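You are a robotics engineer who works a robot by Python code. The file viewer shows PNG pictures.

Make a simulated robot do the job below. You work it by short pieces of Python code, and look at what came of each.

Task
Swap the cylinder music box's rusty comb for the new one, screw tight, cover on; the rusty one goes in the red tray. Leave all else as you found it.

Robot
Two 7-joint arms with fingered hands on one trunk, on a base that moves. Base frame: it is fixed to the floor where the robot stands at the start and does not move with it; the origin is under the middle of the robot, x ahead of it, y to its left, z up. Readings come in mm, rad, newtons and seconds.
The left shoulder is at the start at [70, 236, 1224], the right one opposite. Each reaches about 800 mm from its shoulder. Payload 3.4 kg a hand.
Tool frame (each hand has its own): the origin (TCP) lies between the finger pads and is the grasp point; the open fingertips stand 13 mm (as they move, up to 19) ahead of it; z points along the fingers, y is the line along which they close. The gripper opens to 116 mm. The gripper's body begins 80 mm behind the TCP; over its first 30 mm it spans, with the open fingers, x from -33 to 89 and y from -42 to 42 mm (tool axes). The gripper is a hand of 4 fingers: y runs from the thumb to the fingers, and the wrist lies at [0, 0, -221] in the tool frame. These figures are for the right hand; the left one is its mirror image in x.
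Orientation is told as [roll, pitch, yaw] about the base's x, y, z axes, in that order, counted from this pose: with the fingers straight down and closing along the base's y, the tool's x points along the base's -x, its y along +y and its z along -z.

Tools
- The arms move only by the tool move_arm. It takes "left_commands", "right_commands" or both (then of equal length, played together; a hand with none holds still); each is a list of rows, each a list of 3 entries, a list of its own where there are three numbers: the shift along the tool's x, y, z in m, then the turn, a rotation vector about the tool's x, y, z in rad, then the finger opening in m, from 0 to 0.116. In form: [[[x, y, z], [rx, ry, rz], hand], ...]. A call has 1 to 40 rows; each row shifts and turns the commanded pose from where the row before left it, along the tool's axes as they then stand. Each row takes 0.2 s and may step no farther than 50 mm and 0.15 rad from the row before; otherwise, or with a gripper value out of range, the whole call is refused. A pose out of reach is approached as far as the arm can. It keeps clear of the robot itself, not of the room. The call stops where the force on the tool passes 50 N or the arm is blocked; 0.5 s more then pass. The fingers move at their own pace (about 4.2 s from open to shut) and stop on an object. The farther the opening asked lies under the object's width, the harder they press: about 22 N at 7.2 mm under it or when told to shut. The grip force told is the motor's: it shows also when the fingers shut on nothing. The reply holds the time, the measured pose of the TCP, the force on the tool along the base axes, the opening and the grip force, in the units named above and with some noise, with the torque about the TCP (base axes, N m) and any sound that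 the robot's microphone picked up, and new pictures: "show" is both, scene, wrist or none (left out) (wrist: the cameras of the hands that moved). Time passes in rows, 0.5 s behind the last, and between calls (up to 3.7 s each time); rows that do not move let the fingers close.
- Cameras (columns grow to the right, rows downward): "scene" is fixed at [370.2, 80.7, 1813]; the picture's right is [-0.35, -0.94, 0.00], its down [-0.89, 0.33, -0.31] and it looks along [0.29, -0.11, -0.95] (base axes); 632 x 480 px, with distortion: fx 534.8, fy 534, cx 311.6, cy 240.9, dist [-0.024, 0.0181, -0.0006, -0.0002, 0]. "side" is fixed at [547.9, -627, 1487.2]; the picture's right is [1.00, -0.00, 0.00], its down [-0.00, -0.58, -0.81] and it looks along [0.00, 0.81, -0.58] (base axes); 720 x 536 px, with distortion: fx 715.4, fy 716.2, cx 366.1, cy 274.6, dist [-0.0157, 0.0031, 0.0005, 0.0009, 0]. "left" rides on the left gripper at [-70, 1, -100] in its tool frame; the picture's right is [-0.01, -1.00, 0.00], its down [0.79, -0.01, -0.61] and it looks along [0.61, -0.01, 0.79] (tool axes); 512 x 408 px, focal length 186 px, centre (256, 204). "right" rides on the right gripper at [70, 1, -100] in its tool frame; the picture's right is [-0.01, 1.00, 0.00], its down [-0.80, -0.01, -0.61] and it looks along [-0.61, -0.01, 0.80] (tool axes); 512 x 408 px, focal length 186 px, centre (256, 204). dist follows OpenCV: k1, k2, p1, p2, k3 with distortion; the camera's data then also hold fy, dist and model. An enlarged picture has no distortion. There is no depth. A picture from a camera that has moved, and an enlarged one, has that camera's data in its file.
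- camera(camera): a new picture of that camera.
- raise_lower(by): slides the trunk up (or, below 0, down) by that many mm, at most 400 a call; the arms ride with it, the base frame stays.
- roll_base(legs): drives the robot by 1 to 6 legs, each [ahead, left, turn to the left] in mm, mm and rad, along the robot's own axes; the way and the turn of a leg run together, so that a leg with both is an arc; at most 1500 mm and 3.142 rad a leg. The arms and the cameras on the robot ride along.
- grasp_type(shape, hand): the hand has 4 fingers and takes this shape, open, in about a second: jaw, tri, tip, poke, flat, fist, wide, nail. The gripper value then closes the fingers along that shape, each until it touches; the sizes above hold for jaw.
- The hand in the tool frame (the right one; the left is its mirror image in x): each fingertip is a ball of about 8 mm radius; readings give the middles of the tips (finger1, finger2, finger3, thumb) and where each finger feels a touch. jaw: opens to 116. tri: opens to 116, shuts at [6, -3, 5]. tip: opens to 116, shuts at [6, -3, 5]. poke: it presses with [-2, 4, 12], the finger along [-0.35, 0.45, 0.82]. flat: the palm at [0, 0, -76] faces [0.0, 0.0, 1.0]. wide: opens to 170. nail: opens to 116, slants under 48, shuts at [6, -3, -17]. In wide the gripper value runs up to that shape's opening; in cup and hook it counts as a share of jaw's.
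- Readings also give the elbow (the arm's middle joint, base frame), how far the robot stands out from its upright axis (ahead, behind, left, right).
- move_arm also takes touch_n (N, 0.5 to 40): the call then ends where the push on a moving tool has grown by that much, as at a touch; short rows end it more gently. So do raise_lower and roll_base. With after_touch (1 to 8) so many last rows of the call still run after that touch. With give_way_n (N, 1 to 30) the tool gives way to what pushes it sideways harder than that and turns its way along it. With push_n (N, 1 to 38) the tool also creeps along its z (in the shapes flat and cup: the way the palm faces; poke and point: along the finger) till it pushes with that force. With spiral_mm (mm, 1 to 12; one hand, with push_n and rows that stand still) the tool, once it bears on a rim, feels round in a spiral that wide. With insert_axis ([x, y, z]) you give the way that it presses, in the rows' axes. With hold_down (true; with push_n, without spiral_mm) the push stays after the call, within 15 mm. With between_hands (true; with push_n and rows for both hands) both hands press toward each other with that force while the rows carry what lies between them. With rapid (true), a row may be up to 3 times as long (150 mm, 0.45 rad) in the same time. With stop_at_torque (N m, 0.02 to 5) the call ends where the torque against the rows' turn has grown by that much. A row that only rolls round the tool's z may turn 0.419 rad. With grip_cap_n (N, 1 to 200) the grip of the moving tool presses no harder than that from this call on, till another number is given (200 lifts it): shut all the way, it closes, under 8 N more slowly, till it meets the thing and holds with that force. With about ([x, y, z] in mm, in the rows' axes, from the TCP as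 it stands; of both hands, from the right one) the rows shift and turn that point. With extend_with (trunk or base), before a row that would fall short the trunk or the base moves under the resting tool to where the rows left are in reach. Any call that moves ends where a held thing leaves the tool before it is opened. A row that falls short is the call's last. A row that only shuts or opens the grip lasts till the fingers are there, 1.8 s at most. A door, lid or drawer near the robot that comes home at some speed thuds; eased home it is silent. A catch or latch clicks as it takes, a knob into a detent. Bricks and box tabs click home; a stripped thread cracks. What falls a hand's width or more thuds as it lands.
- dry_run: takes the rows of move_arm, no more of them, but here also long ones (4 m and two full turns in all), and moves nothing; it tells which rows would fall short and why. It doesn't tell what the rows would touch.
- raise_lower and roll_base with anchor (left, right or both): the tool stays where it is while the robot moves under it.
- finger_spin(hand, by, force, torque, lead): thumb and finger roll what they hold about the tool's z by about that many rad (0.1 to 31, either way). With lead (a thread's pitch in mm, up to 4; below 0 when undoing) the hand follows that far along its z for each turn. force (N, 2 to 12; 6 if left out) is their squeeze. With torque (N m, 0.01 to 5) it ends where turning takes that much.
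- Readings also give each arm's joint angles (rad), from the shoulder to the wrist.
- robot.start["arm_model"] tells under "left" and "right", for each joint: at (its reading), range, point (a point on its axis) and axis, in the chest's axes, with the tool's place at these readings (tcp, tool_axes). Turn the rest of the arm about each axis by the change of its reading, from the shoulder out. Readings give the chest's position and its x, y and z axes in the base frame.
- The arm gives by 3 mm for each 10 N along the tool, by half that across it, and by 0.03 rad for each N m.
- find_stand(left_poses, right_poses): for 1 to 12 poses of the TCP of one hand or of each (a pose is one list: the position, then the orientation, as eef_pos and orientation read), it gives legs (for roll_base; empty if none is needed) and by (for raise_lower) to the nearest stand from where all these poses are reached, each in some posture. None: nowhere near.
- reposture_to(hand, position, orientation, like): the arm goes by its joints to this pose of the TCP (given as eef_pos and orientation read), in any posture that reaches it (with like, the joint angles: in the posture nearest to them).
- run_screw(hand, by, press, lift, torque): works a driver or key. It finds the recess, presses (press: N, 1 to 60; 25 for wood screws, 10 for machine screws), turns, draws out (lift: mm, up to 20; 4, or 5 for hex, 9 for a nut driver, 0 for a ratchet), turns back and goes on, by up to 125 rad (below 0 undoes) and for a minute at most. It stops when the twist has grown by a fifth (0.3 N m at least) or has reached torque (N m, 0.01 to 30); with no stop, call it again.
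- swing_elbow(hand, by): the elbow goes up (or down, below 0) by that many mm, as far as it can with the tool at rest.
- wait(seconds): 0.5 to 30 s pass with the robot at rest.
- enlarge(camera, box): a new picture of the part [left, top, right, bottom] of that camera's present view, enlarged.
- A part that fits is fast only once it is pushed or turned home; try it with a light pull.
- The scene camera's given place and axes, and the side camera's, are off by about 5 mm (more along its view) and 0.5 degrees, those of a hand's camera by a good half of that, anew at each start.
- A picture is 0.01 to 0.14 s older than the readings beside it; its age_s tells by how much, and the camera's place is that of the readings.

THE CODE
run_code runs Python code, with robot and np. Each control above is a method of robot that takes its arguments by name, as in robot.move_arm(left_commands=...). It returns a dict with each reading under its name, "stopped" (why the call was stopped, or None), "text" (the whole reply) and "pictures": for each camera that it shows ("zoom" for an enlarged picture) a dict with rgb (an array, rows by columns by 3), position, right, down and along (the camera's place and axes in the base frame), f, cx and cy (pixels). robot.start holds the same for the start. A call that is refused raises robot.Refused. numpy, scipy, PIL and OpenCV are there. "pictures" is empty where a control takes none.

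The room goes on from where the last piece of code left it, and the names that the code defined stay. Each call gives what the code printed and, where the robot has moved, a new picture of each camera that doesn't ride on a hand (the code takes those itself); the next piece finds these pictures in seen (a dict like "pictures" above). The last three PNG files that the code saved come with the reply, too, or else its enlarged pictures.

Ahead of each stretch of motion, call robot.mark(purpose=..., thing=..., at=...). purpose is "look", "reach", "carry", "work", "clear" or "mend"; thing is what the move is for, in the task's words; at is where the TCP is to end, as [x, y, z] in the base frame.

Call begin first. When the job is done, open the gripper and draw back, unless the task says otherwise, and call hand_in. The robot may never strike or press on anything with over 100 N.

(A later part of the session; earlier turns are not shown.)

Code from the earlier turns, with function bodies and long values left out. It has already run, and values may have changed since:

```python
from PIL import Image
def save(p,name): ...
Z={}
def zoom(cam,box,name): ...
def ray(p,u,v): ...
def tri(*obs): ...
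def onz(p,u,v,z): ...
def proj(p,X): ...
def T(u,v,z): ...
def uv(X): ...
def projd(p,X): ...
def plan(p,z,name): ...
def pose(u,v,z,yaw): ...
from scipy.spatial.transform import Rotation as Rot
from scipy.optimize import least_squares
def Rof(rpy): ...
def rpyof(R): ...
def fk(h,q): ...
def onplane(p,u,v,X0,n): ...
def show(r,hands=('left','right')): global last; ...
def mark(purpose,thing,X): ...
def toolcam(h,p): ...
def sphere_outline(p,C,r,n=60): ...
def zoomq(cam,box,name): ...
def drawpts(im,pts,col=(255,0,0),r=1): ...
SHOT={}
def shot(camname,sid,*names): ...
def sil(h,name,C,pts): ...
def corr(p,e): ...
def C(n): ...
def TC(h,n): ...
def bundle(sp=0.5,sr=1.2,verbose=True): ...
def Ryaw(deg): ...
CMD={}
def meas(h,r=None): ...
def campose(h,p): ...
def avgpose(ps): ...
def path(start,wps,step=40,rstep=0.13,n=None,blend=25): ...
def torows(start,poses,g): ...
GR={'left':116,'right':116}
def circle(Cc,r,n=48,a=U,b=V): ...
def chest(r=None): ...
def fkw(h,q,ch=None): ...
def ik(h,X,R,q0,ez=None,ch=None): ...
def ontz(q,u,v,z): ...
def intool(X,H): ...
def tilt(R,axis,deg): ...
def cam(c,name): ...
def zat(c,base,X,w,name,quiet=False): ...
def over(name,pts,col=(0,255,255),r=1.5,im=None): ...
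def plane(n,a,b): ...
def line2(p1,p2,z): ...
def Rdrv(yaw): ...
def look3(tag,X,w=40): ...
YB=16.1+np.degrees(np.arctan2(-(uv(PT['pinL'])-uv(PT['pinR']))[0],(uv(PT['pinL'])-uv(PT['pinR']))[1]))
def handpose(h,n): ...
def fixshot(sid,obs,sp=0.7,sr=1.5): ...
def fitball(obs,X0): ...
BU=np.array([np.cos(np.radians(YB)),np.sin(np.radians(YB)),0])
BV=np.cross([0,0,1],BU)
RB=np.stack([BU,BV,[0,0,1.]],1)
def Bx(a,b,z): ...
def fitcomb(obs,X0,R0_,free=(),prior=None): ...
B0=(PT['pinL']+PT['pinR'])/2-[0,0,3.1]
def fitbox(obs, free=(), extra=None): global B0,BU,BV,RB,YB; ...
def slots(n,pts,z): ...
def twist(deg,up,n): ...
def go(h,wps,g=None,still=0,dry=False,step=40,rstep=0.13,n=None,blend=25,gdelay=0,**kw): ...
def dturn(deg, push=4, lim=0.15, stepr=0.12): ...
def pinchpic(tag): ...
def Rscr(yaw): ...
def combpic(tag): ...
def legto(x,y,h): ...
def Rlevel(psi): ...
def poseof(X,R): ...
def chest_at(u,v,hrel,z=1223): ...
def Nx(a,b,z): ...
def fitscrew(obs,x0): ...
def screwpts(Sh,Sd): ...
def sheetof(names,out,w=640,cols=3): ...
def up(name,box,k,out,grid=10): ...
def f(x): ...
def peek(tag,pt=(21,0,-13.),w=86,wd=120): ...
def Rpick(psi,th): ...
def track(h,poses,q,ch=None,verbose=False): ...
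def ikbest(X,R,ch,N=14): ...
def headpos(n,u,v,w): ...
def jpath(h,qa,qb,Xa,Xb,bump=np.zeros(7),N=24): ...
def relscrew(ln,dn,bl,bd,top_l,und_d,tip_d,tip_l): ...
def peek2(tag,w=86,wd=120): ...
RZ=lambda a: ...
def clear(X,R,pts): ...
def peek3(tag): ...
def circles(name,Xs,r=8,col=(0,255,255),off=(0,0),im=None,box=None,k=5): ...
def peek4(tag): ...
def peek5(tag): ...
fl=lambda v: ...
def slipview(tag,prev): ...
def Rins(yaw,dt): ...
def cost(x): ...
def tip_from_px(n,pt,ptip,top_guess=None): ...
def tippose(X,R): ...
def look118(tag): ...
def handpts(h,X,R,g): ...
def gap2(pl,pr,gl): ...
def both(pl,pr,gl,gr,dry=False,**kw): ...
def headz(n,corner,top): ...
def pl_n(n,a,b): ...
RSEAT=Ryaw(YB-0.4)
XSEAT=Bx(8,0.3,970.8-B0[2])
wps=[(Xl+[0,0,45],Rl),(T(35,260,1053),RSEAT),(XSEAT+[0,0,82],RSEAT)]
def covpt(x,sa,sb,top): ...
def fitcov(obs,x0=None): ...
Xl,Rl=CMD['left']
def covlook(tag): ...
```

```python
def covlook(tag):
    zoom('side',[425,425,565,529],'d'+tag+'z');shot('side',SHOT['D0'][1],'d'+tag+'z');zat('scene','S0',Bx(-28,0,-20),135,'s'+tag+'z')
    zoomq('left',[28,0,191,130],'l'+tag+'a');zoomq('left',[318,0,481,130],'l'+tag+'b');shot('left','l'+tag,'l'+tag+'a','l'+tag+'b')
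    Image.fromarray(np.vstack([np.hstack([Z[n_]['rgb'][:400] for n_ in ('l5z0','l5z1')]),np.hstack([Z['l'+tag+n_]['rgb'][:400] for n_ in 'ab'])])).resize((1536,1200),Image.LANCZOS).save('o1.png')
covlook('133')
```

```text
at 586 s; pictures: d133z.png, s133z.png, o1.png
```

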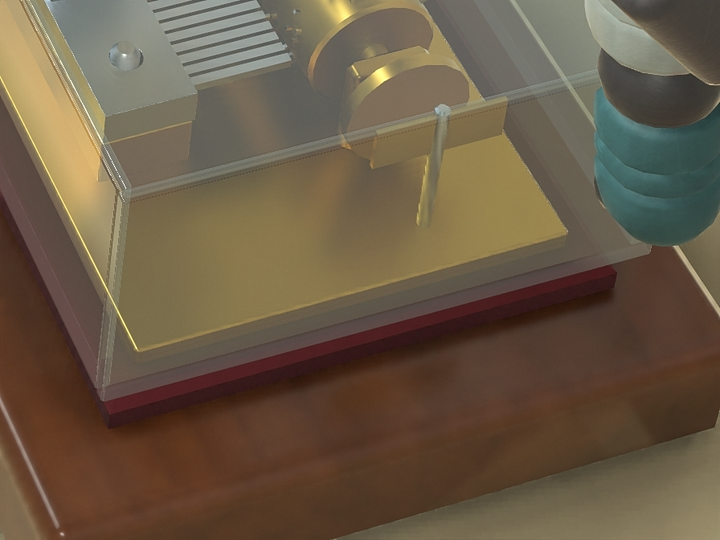

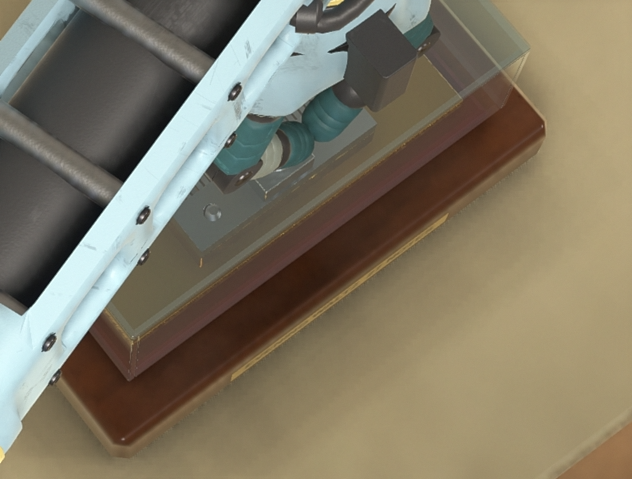

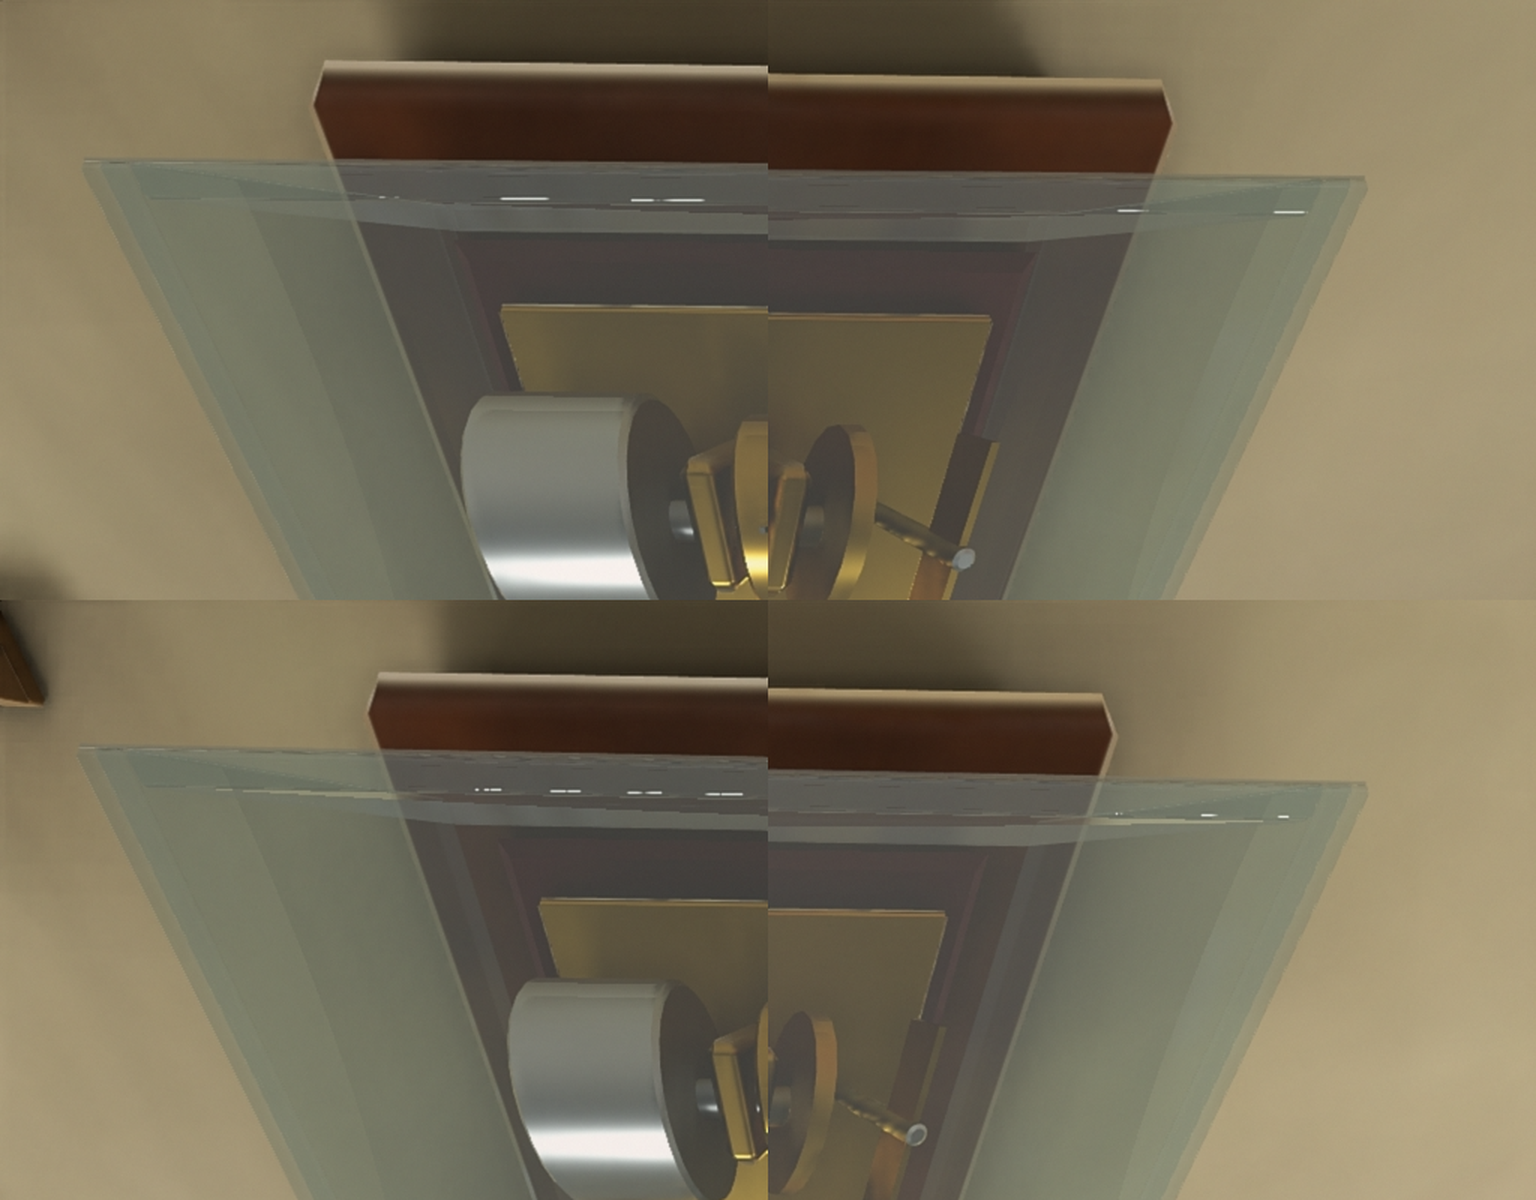

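```python
def px(n,x,y):
    return (n,(x-(768 if n[-1] in '1b' else 0))/1.5,(y-(600 if n.startswith('l13') else 0))/1.5)
def relfit(na,nb,top,bot,brass,wood):
    # poses of cover and base in the tool frame, from the far edge only (x along a, z known by width)
    o={}
    for key,pp,hw in (('top',top,92.8),('bot',bot,89.8),('brass',brass,83.0),('wood',wood,106.0)):
        (o1,d1),(o2,d2)=[ray(TC('left',n),*px(n,*p_)[1:]) for n,p_ in zip((na,nb),pp)]
        d1=d1/d1[2];d2=d2/d2[2];t=2*hw/np.linalg.norm(d1-d2);A_,B_=o1+t*d1,o2+t*d2
        o[key]=np.r_[(A_+B_)/2,1000*(A_-B_)[0]/(A_-B_)[1]];print(key,np.round(o[key],2))
    return o
for n_ in ('l5z0','l5z1'):
    if n_ not in SHOT: shot('left','l5',n_)
f0=relfit('l5z0','l5z1',[(83,159),(1366,178)],[(452,230),(1038,241)],[(501,307),(992,319)],[(314,104),(1172,123)])
f1=relfit('l133a','l133b',[(78,746),(1366,784)],[(454,825),(1033,846)],[(539,902),(945,914)],[(368,714),(1114,735)])
for k_ in f0:print(k_,np.round(f1[k_]-f0[k_],2))
cv=fitcov([('d133z',-1,-1,1,121,199),('d133z',-1,-1,0,102,402),('d133z',1,-1,0,652,253),('s133z',-1,1,1,131,341),('s133z',-1,1,0,130,381),('s133z',-1,-1,1,531,48),('l133a',1,1,1,*px('l133a',78,746)[1:]),('l133b',1,-1,1,*px('l133b',1366,784)[1:])],np.array([28,0,-18,0,0,0,58.2,92.8,61.]))
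print([np.round(RB.T@(onz(C('d133z'),*q_,895)-B0),1) for q_ in ((107,416),(616,276))])
```

```text
top [-78.13   1.51  20.69   8.82]
bot [-75.27   0.96  76.9    8.96]
brass [-65.91   0.65  70.57   6.99]
wood [-89.12   0.96  80.76   7.06]
top [-78.37   1.52  20.6    1.37]
bot [-75.3    1.33  77.92   2.36]
brass [-66.33   2.07  85.13   6.28]
wood [-89.45   1.91  94.39   5.1 ]
top [-0.24  0.01 -0.09 -7.44]
bot [-0.03  0.37  1.02 -6.59]
brass [-0.42  1.42 14.56 -0.71]
wood [-0.33  0.95 13.63 -1.96]
[ 0.5 -0.7  0.2  0.   1.   0.3  0.4  0.1 -0.1 -0.1  0.7  0.2 -0.1 -0.1 -0.5  0.3  0.   0.1 -0.3]
[ 28.401  -1.414 -16.812  -0.008   0.002  -0.007  58.6    93.403  58.396]
[array([-27.6, -90.6, -26.3]), array([ 81.6, -90.7, -26.3])]
at 586 s; pictures: none, as the robot has not moved
```

```python
Xl,Rl=CMD['left'];KN=np.array([-19.5,0,5.]);Rn=RZ(0.3)@Rl;Xn=Xl+Rl@KN-Rn@KN+BV*1.1
r=go('left',[(Xn+[0,0,-5],Rn),(Xn+[0,0,-16],Rn)],g=12,step=2.5,blend=2,touch_n=4)
print([l for l in r['text'].split('\n') if 'heard' in l])
covlook('134')
```

```text
t 587.5 stopped None
left uvz [ 14.323  -1.22  969.1  ] {'eef_pos': [635.7, -94.8, 969.1], 'orientation': [-0.002, 0.001, 0.298], 'ft_force': [0.4, -0.3, -0.1], 'torque': [-0.01, -0.04, -0.03], 'gripper_width': 15.0, 'grasp_force': 8.6, 'joint angles': [1.454, -0.077, -1.55, 1.443, -1.689, 1.581, -0.302], 'elbow': [437.2, 143.0, 1193.6]}
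{'left_touch': [[-18.9, 11.9, 4.7], None, None, [-18.9, -11.5, 5.0]], "left joints allow a turn about the tool's z of": [2.618, -3.316]}
rows 9 err uvz [-0.221 -0.921  2.3  ] rot [-2.206  0.365 -3.062] tips [[-19.2, 18.1, 5.8], [19.2, 6.5, 0.4], [19.1, -7.2, 1.1], [-19.1, -17.2, 4.6]]
[]
at 588 s; pictures: scene, side, d134z.png, s134z.png, o1.png
```

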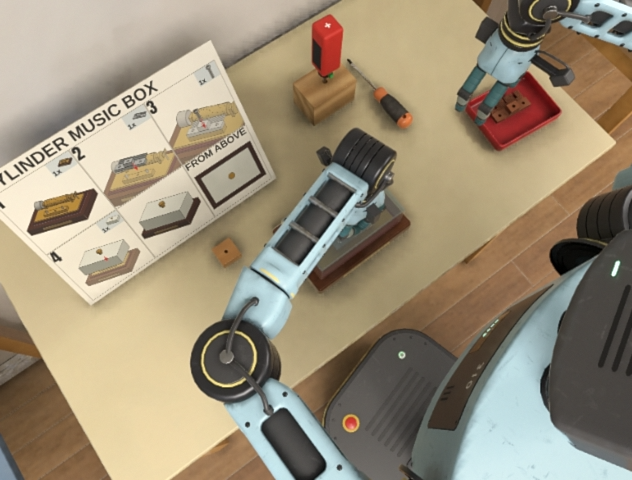

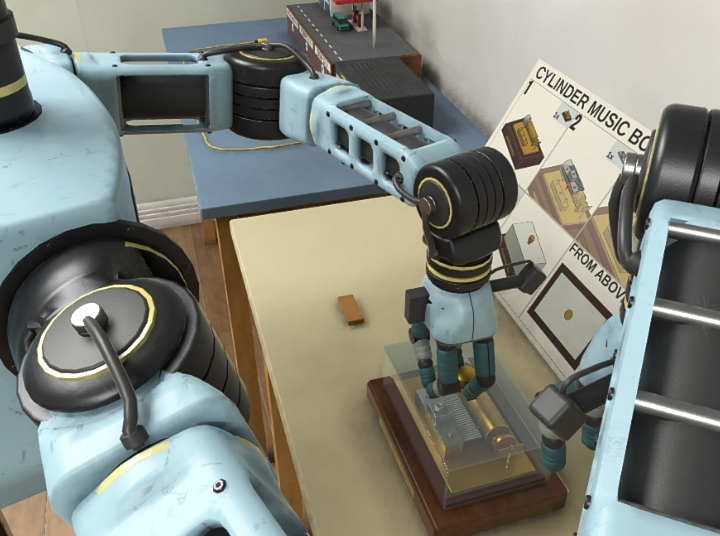

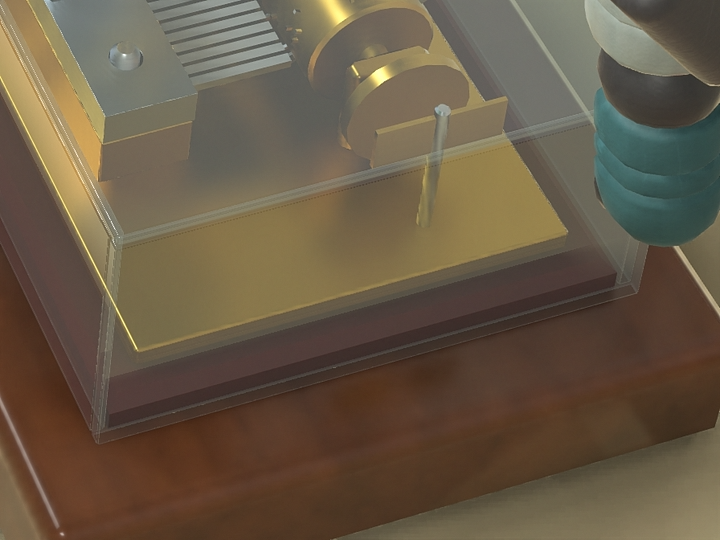

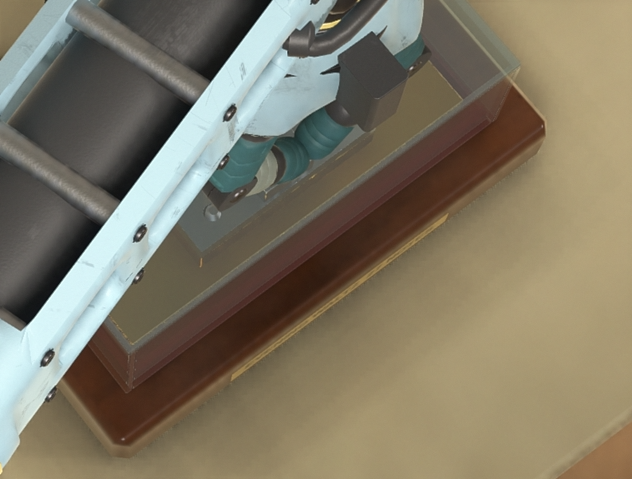

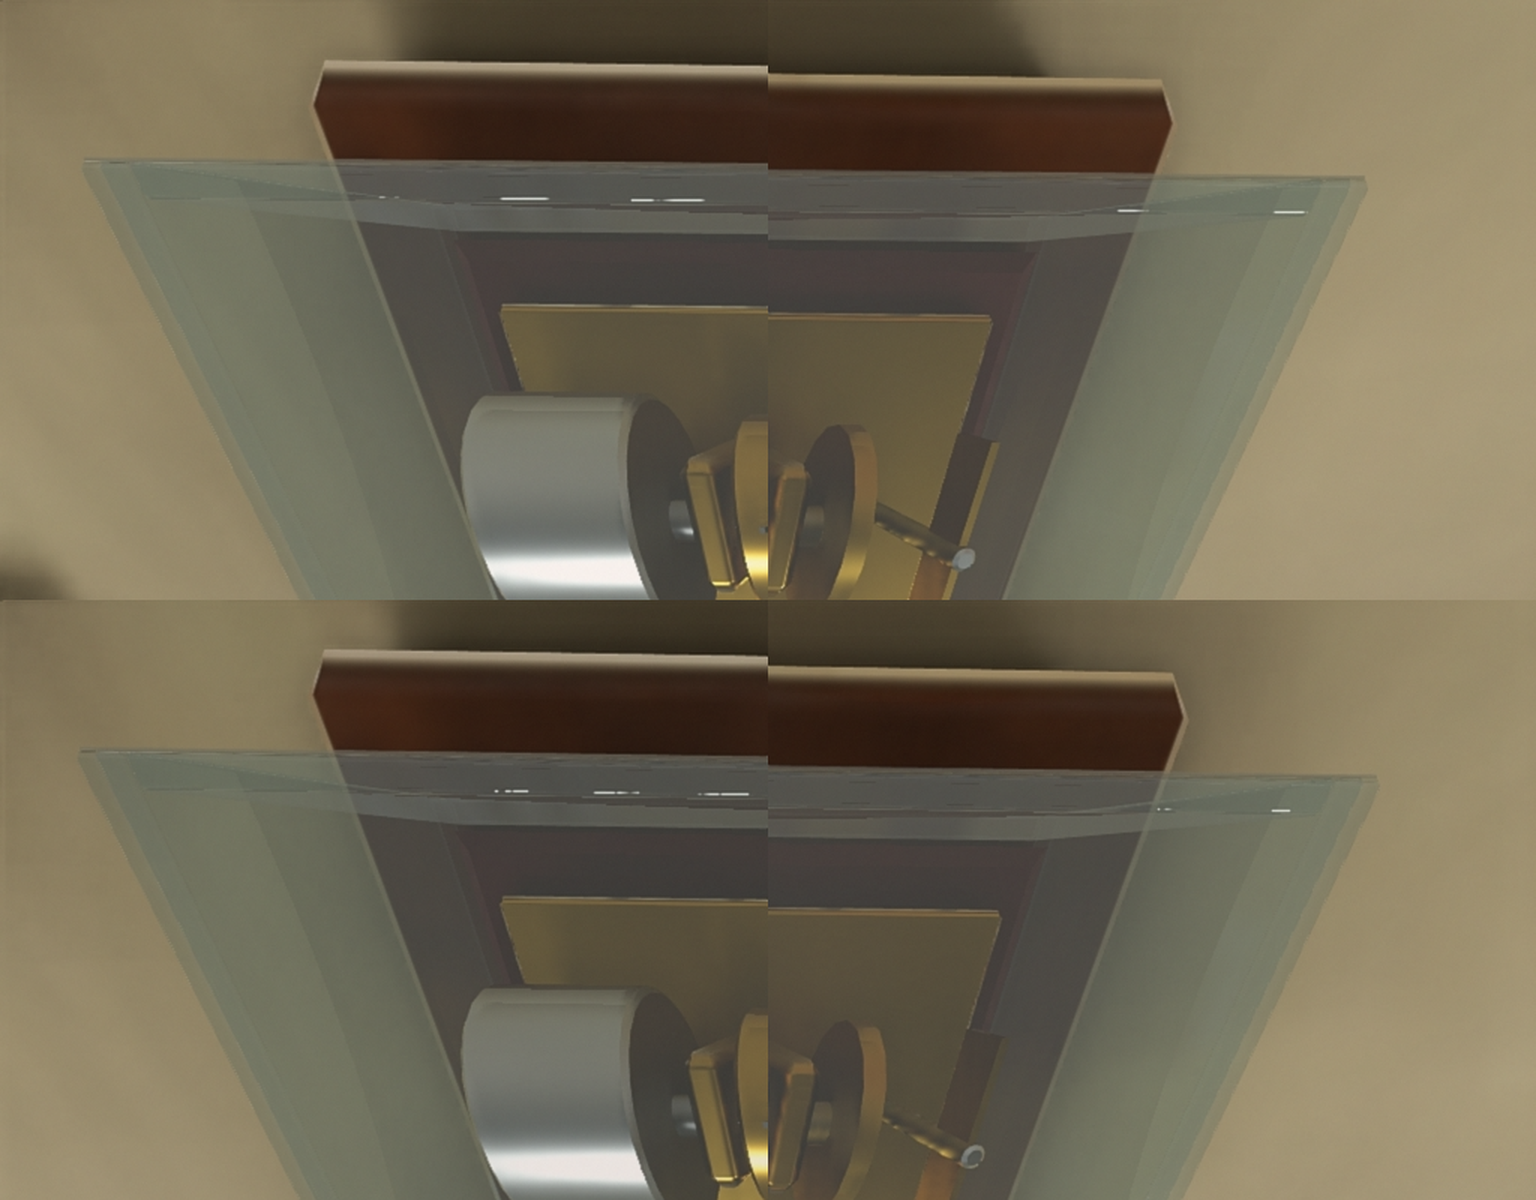

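```python
mark('work','cover',meas('left')[0]+[0,0,-1])
r=go('left',[],g=12,still=4,push_n=6)
print([l for l in r['text'].split('\n') if 'heard' in l])
covlook('135')
a_=Z['d134z']['rgb'];b_=Z['d135z']['rgb']
Image.fromarray(np.hstack([up('d134z',(70,390,150,460),8,None,10),up('d135z',(70,390,150,460),8,None,10)])).save('o2.png')
```

```text
t 588.5 stopped None
left uvz [ 14.283  -1.    968.6  ] {'eef_pos': [635.6, -94.6, 968.6], 'orientation': [-0.005, 0.0, 0.298], 'ft_force': [1.7, -0.7, 4.4], 'torque': [0.04, -0.09, -0.01], 'gripper_width': 15.0, 'grasp_force': 8.9, 'joint angles': [1.454, -0.075, -1.552, 1.447, -1.691, 1.58, -0.3], 'elbow': [437.8, 140.2, 1189.6]}
{'left_mean force': [1.23, -0.72, 3.48], 'left_touch': [[-19.4, 12.5, 5.0], None, None, [-19.6, -12.2, 5.3]], 'right_mean force': [0.31, 0.03, -0.13], "left joints allow a turn about the tool's z of": [2.618, -3.316]}
rows 4 err uvz [-0.262 -0.702  1.8  ] rot [-4.777 -1.475 -3.063] tips [[-18.9, 17.1, 4.9], [19.2, 6.5, 0.4], [19.1, -7.2, 1.1], [-19.1, -17.2, 4.6]]
[]
at 589 s; pictures: scene, side, s135z.png, o1.png, o2.png
```

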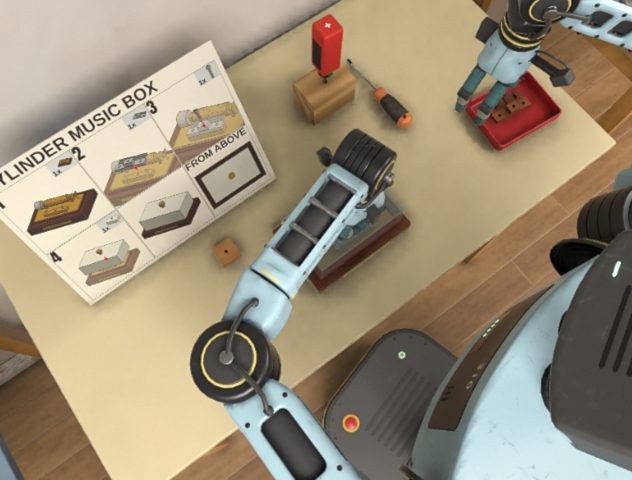

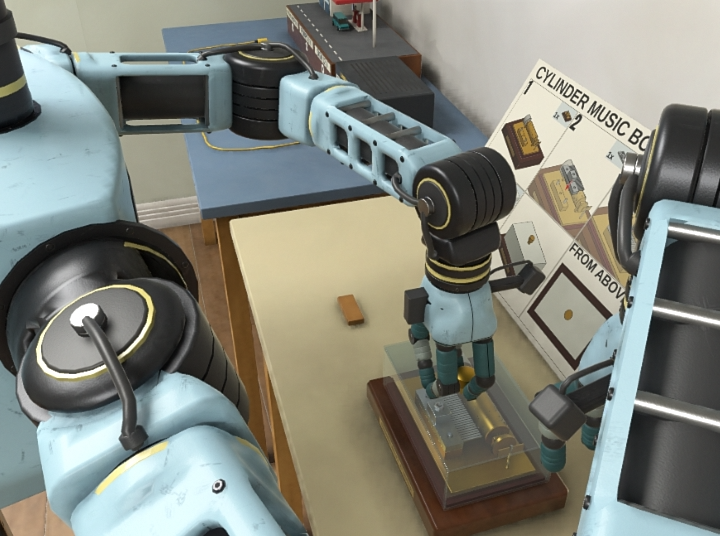

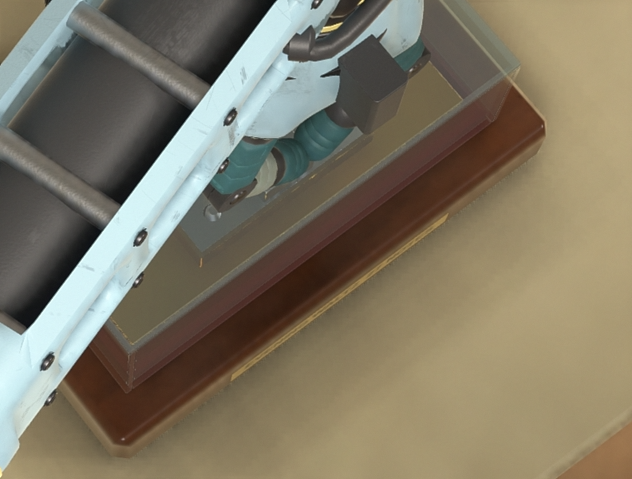

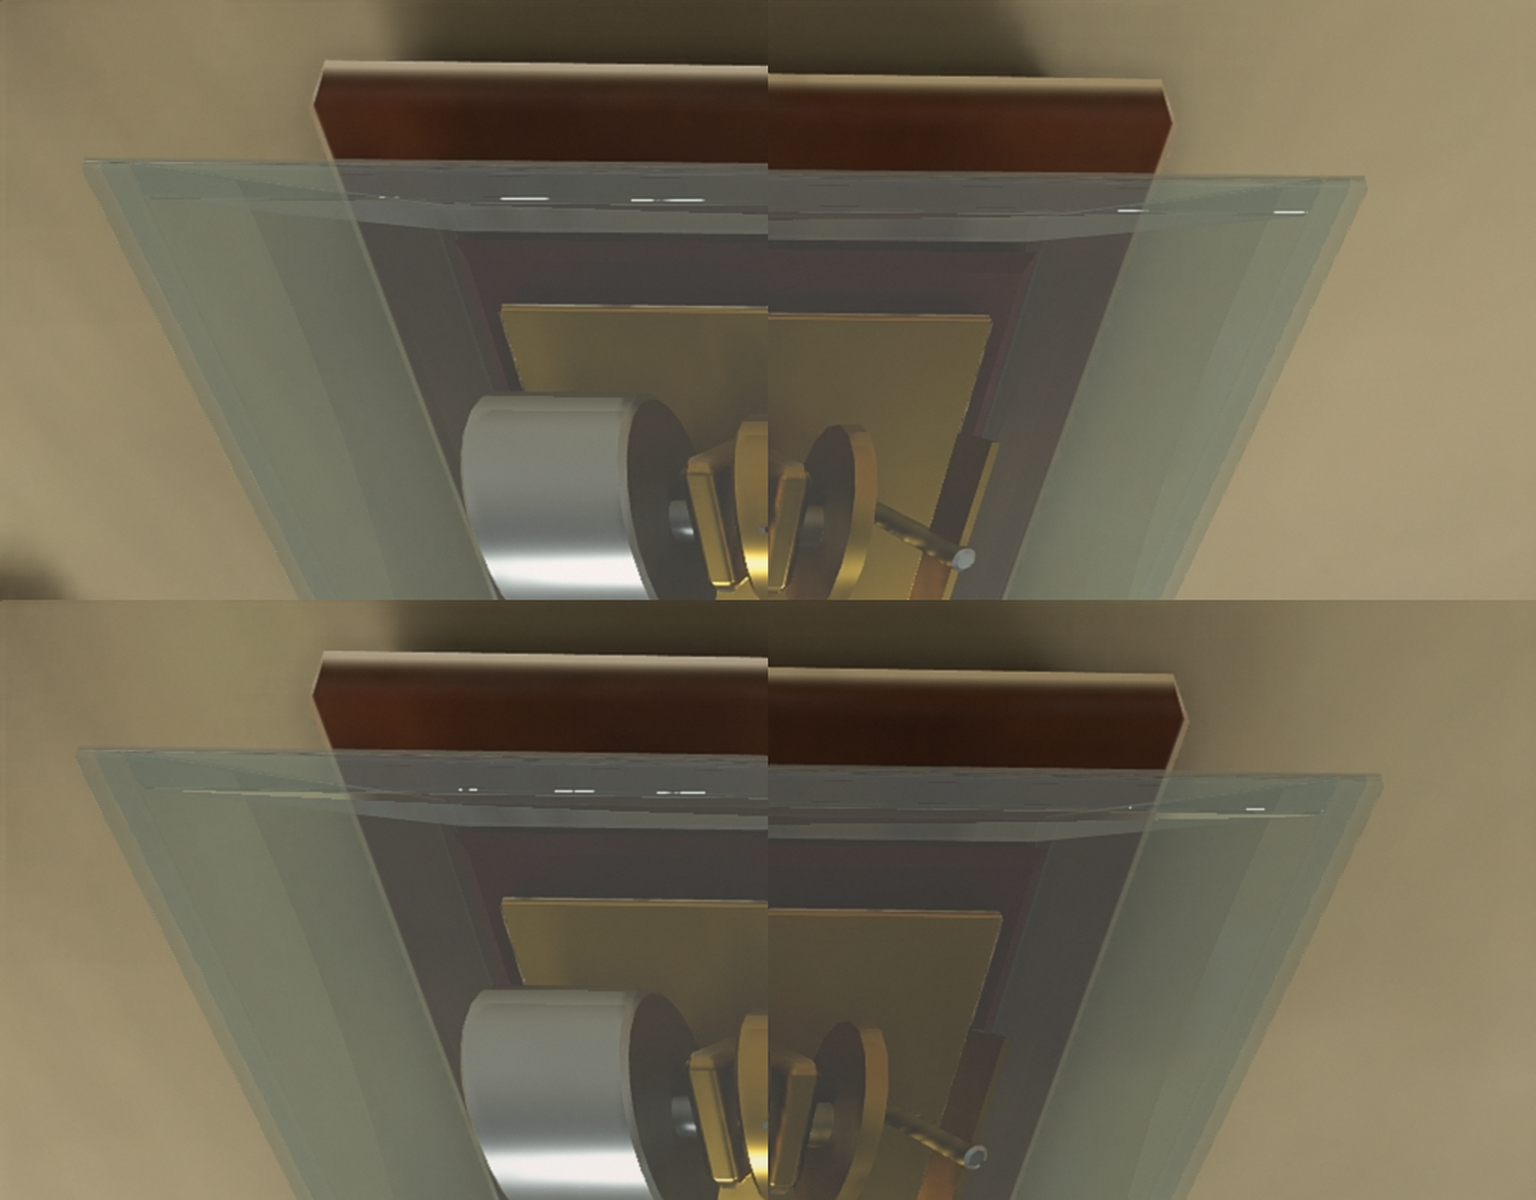

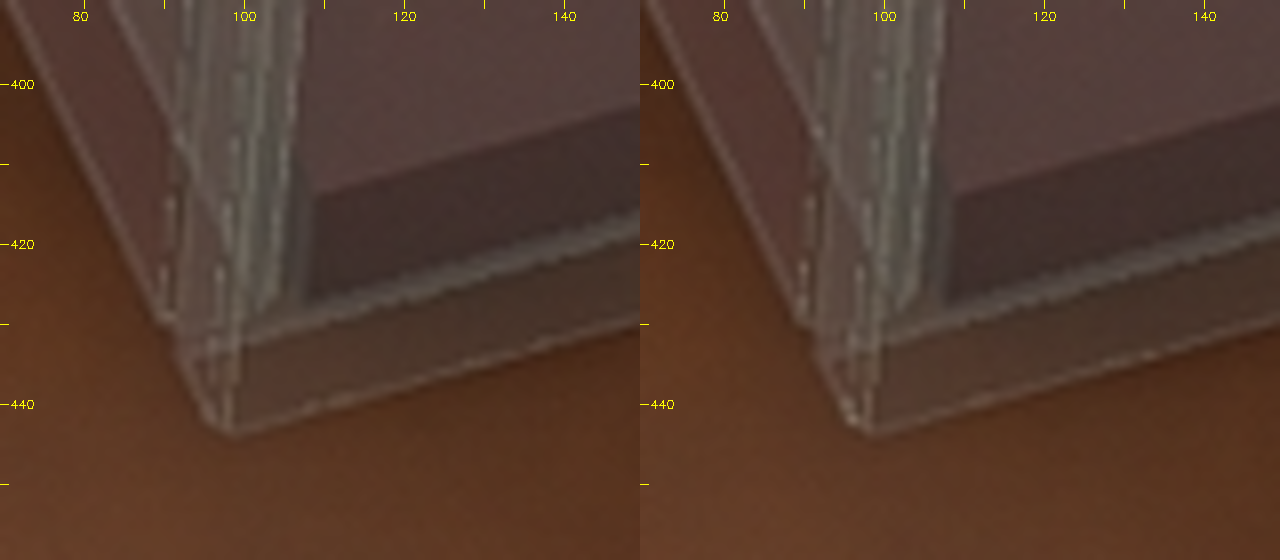

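```python
CMD['left']=meas('left');Xl,Rl=CMD['left'];XE=T(0,260,1100)
pl=[CMD['left']]*5+path(CMD['left'],[(Xl+[0,0,70],Rl),(XE,Rl)],step=28,blend=20)
rows=torows(CMD['left'],pl,60)
t_=robot.dry_run(left_commands=rows)['text'];print(t_)
if 'every row is in reach' in t_:
    mark('clear','cover',XE)
    r=robot.move_arm(left_commands=rows);show(r,['left','right']);CMD['left']=pl[-1];GR['left']=60
    cam('scene','s136');cam('side','d136')
    zoom('side',[340,320,630,536],'d136z');zoom('scene',[440,55,580,161],'s136t')
    Image.fromarray(np.hstack([Z['S0']['rgb'],Z['s136']['rgb']])).resize((1896,720),Image.LANCZOS).save('o1.png')
```

```text
every row is in reach
left fingertips at the last pose, as now bent (base frame): [[562.0, 173.0, 1094.0], [528.0, 151.0, 1098.0], [532.0, 139.0, 1098.0], [572.0, 141.0, 1094.0]]
t 593.8 stopped None
left uvz [  -1.536  260.441 1099.8  ] {'eef_pos': [547.9, 152.2, 1099.8], 'orientation': [-0.005, 0.002, 0.298], 'ft_force': [-0.8, 0.2, -0.9], 'torque': [0.0, -0.04, 0.0], 'gripper_width': 59.9, 'grasp_force': 0.1, 'joint angles': [1.639, 0.724, -1.34, 1.857, -1.438, 1.817, -0.663], 'elbow': [287.3, 296.5, 1242.4]}
right uvz [  21.113 -259.326 1110.4  ] {'eef_pos': [713.8, -340.9, 1110.4], 'orientation': [0.0, -0.004, 0.517], 'ft_force': [0.2, -0.4, -0.1], 'torque': [0.03, 0.01, 0.01], 'gripper_width': 71.0, 'grasp_force': 0.0, 'joint angles': [1.836, 1.656, -1.422, 2.236, -1.33, 1.902, 2.217], 'elbow': [573.6, -591.7, 1224.9]}
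{"left joints allow a turn about the tool's z of": [2.269, -3.665]}
at 594 s; pictures: scene, side, d136z.png, s136t.png, o1.png
```

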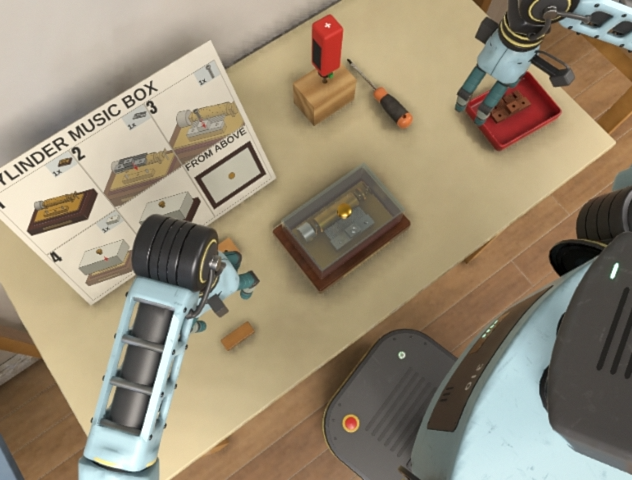

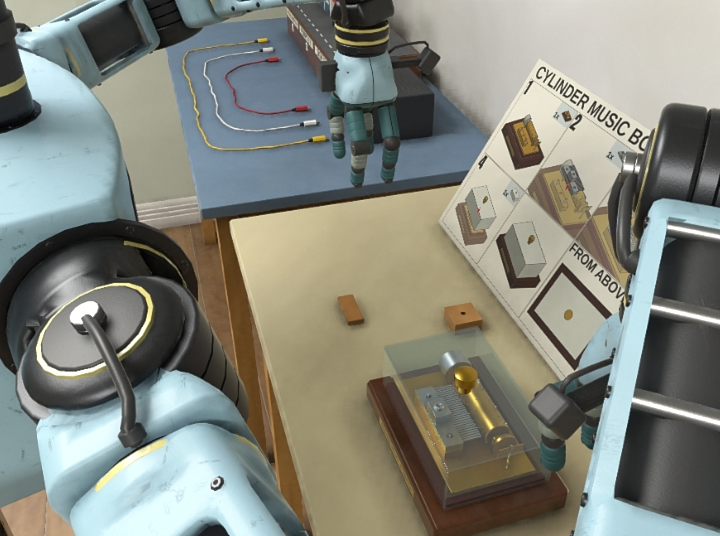

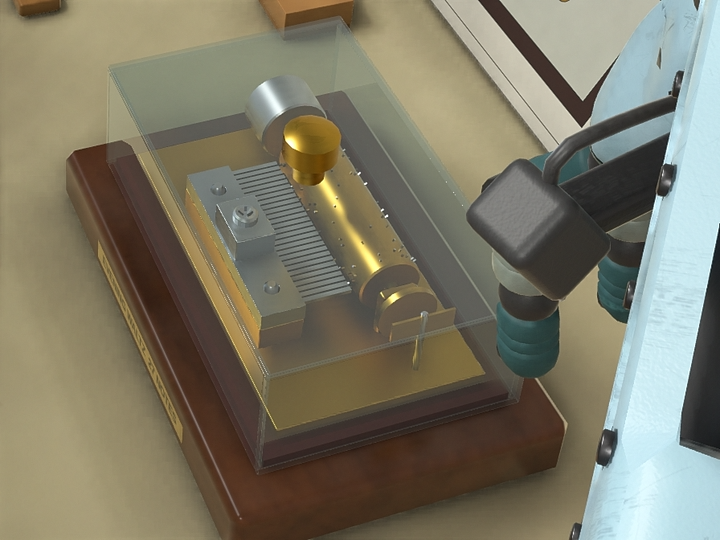

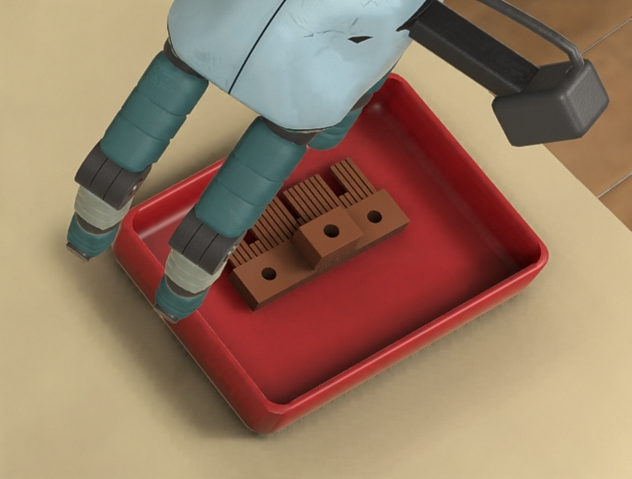

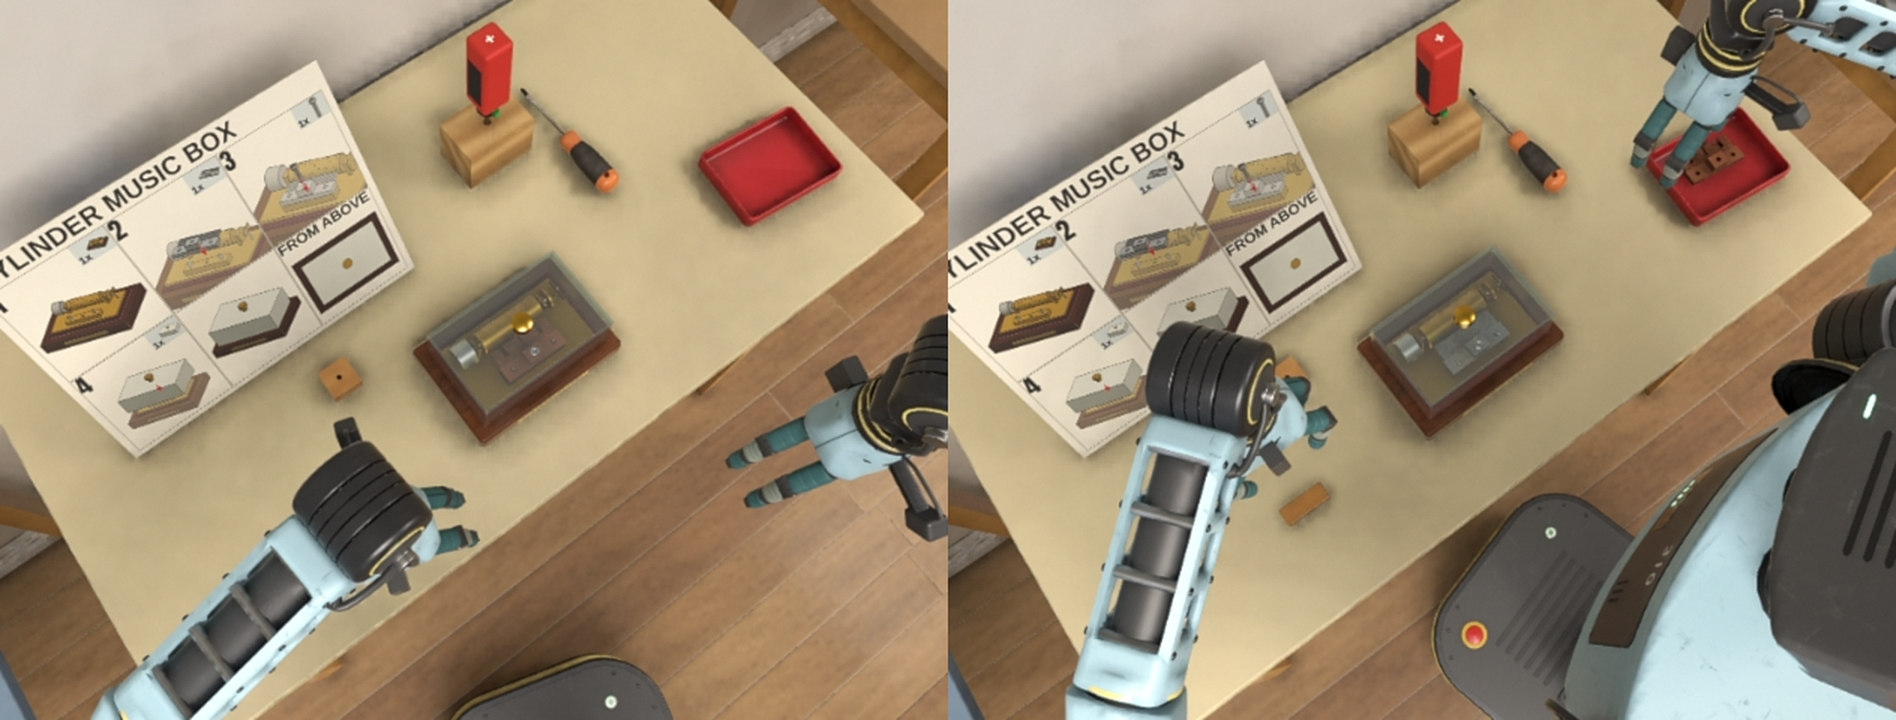

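Request:
hand_in()

```text
Handed in.
```

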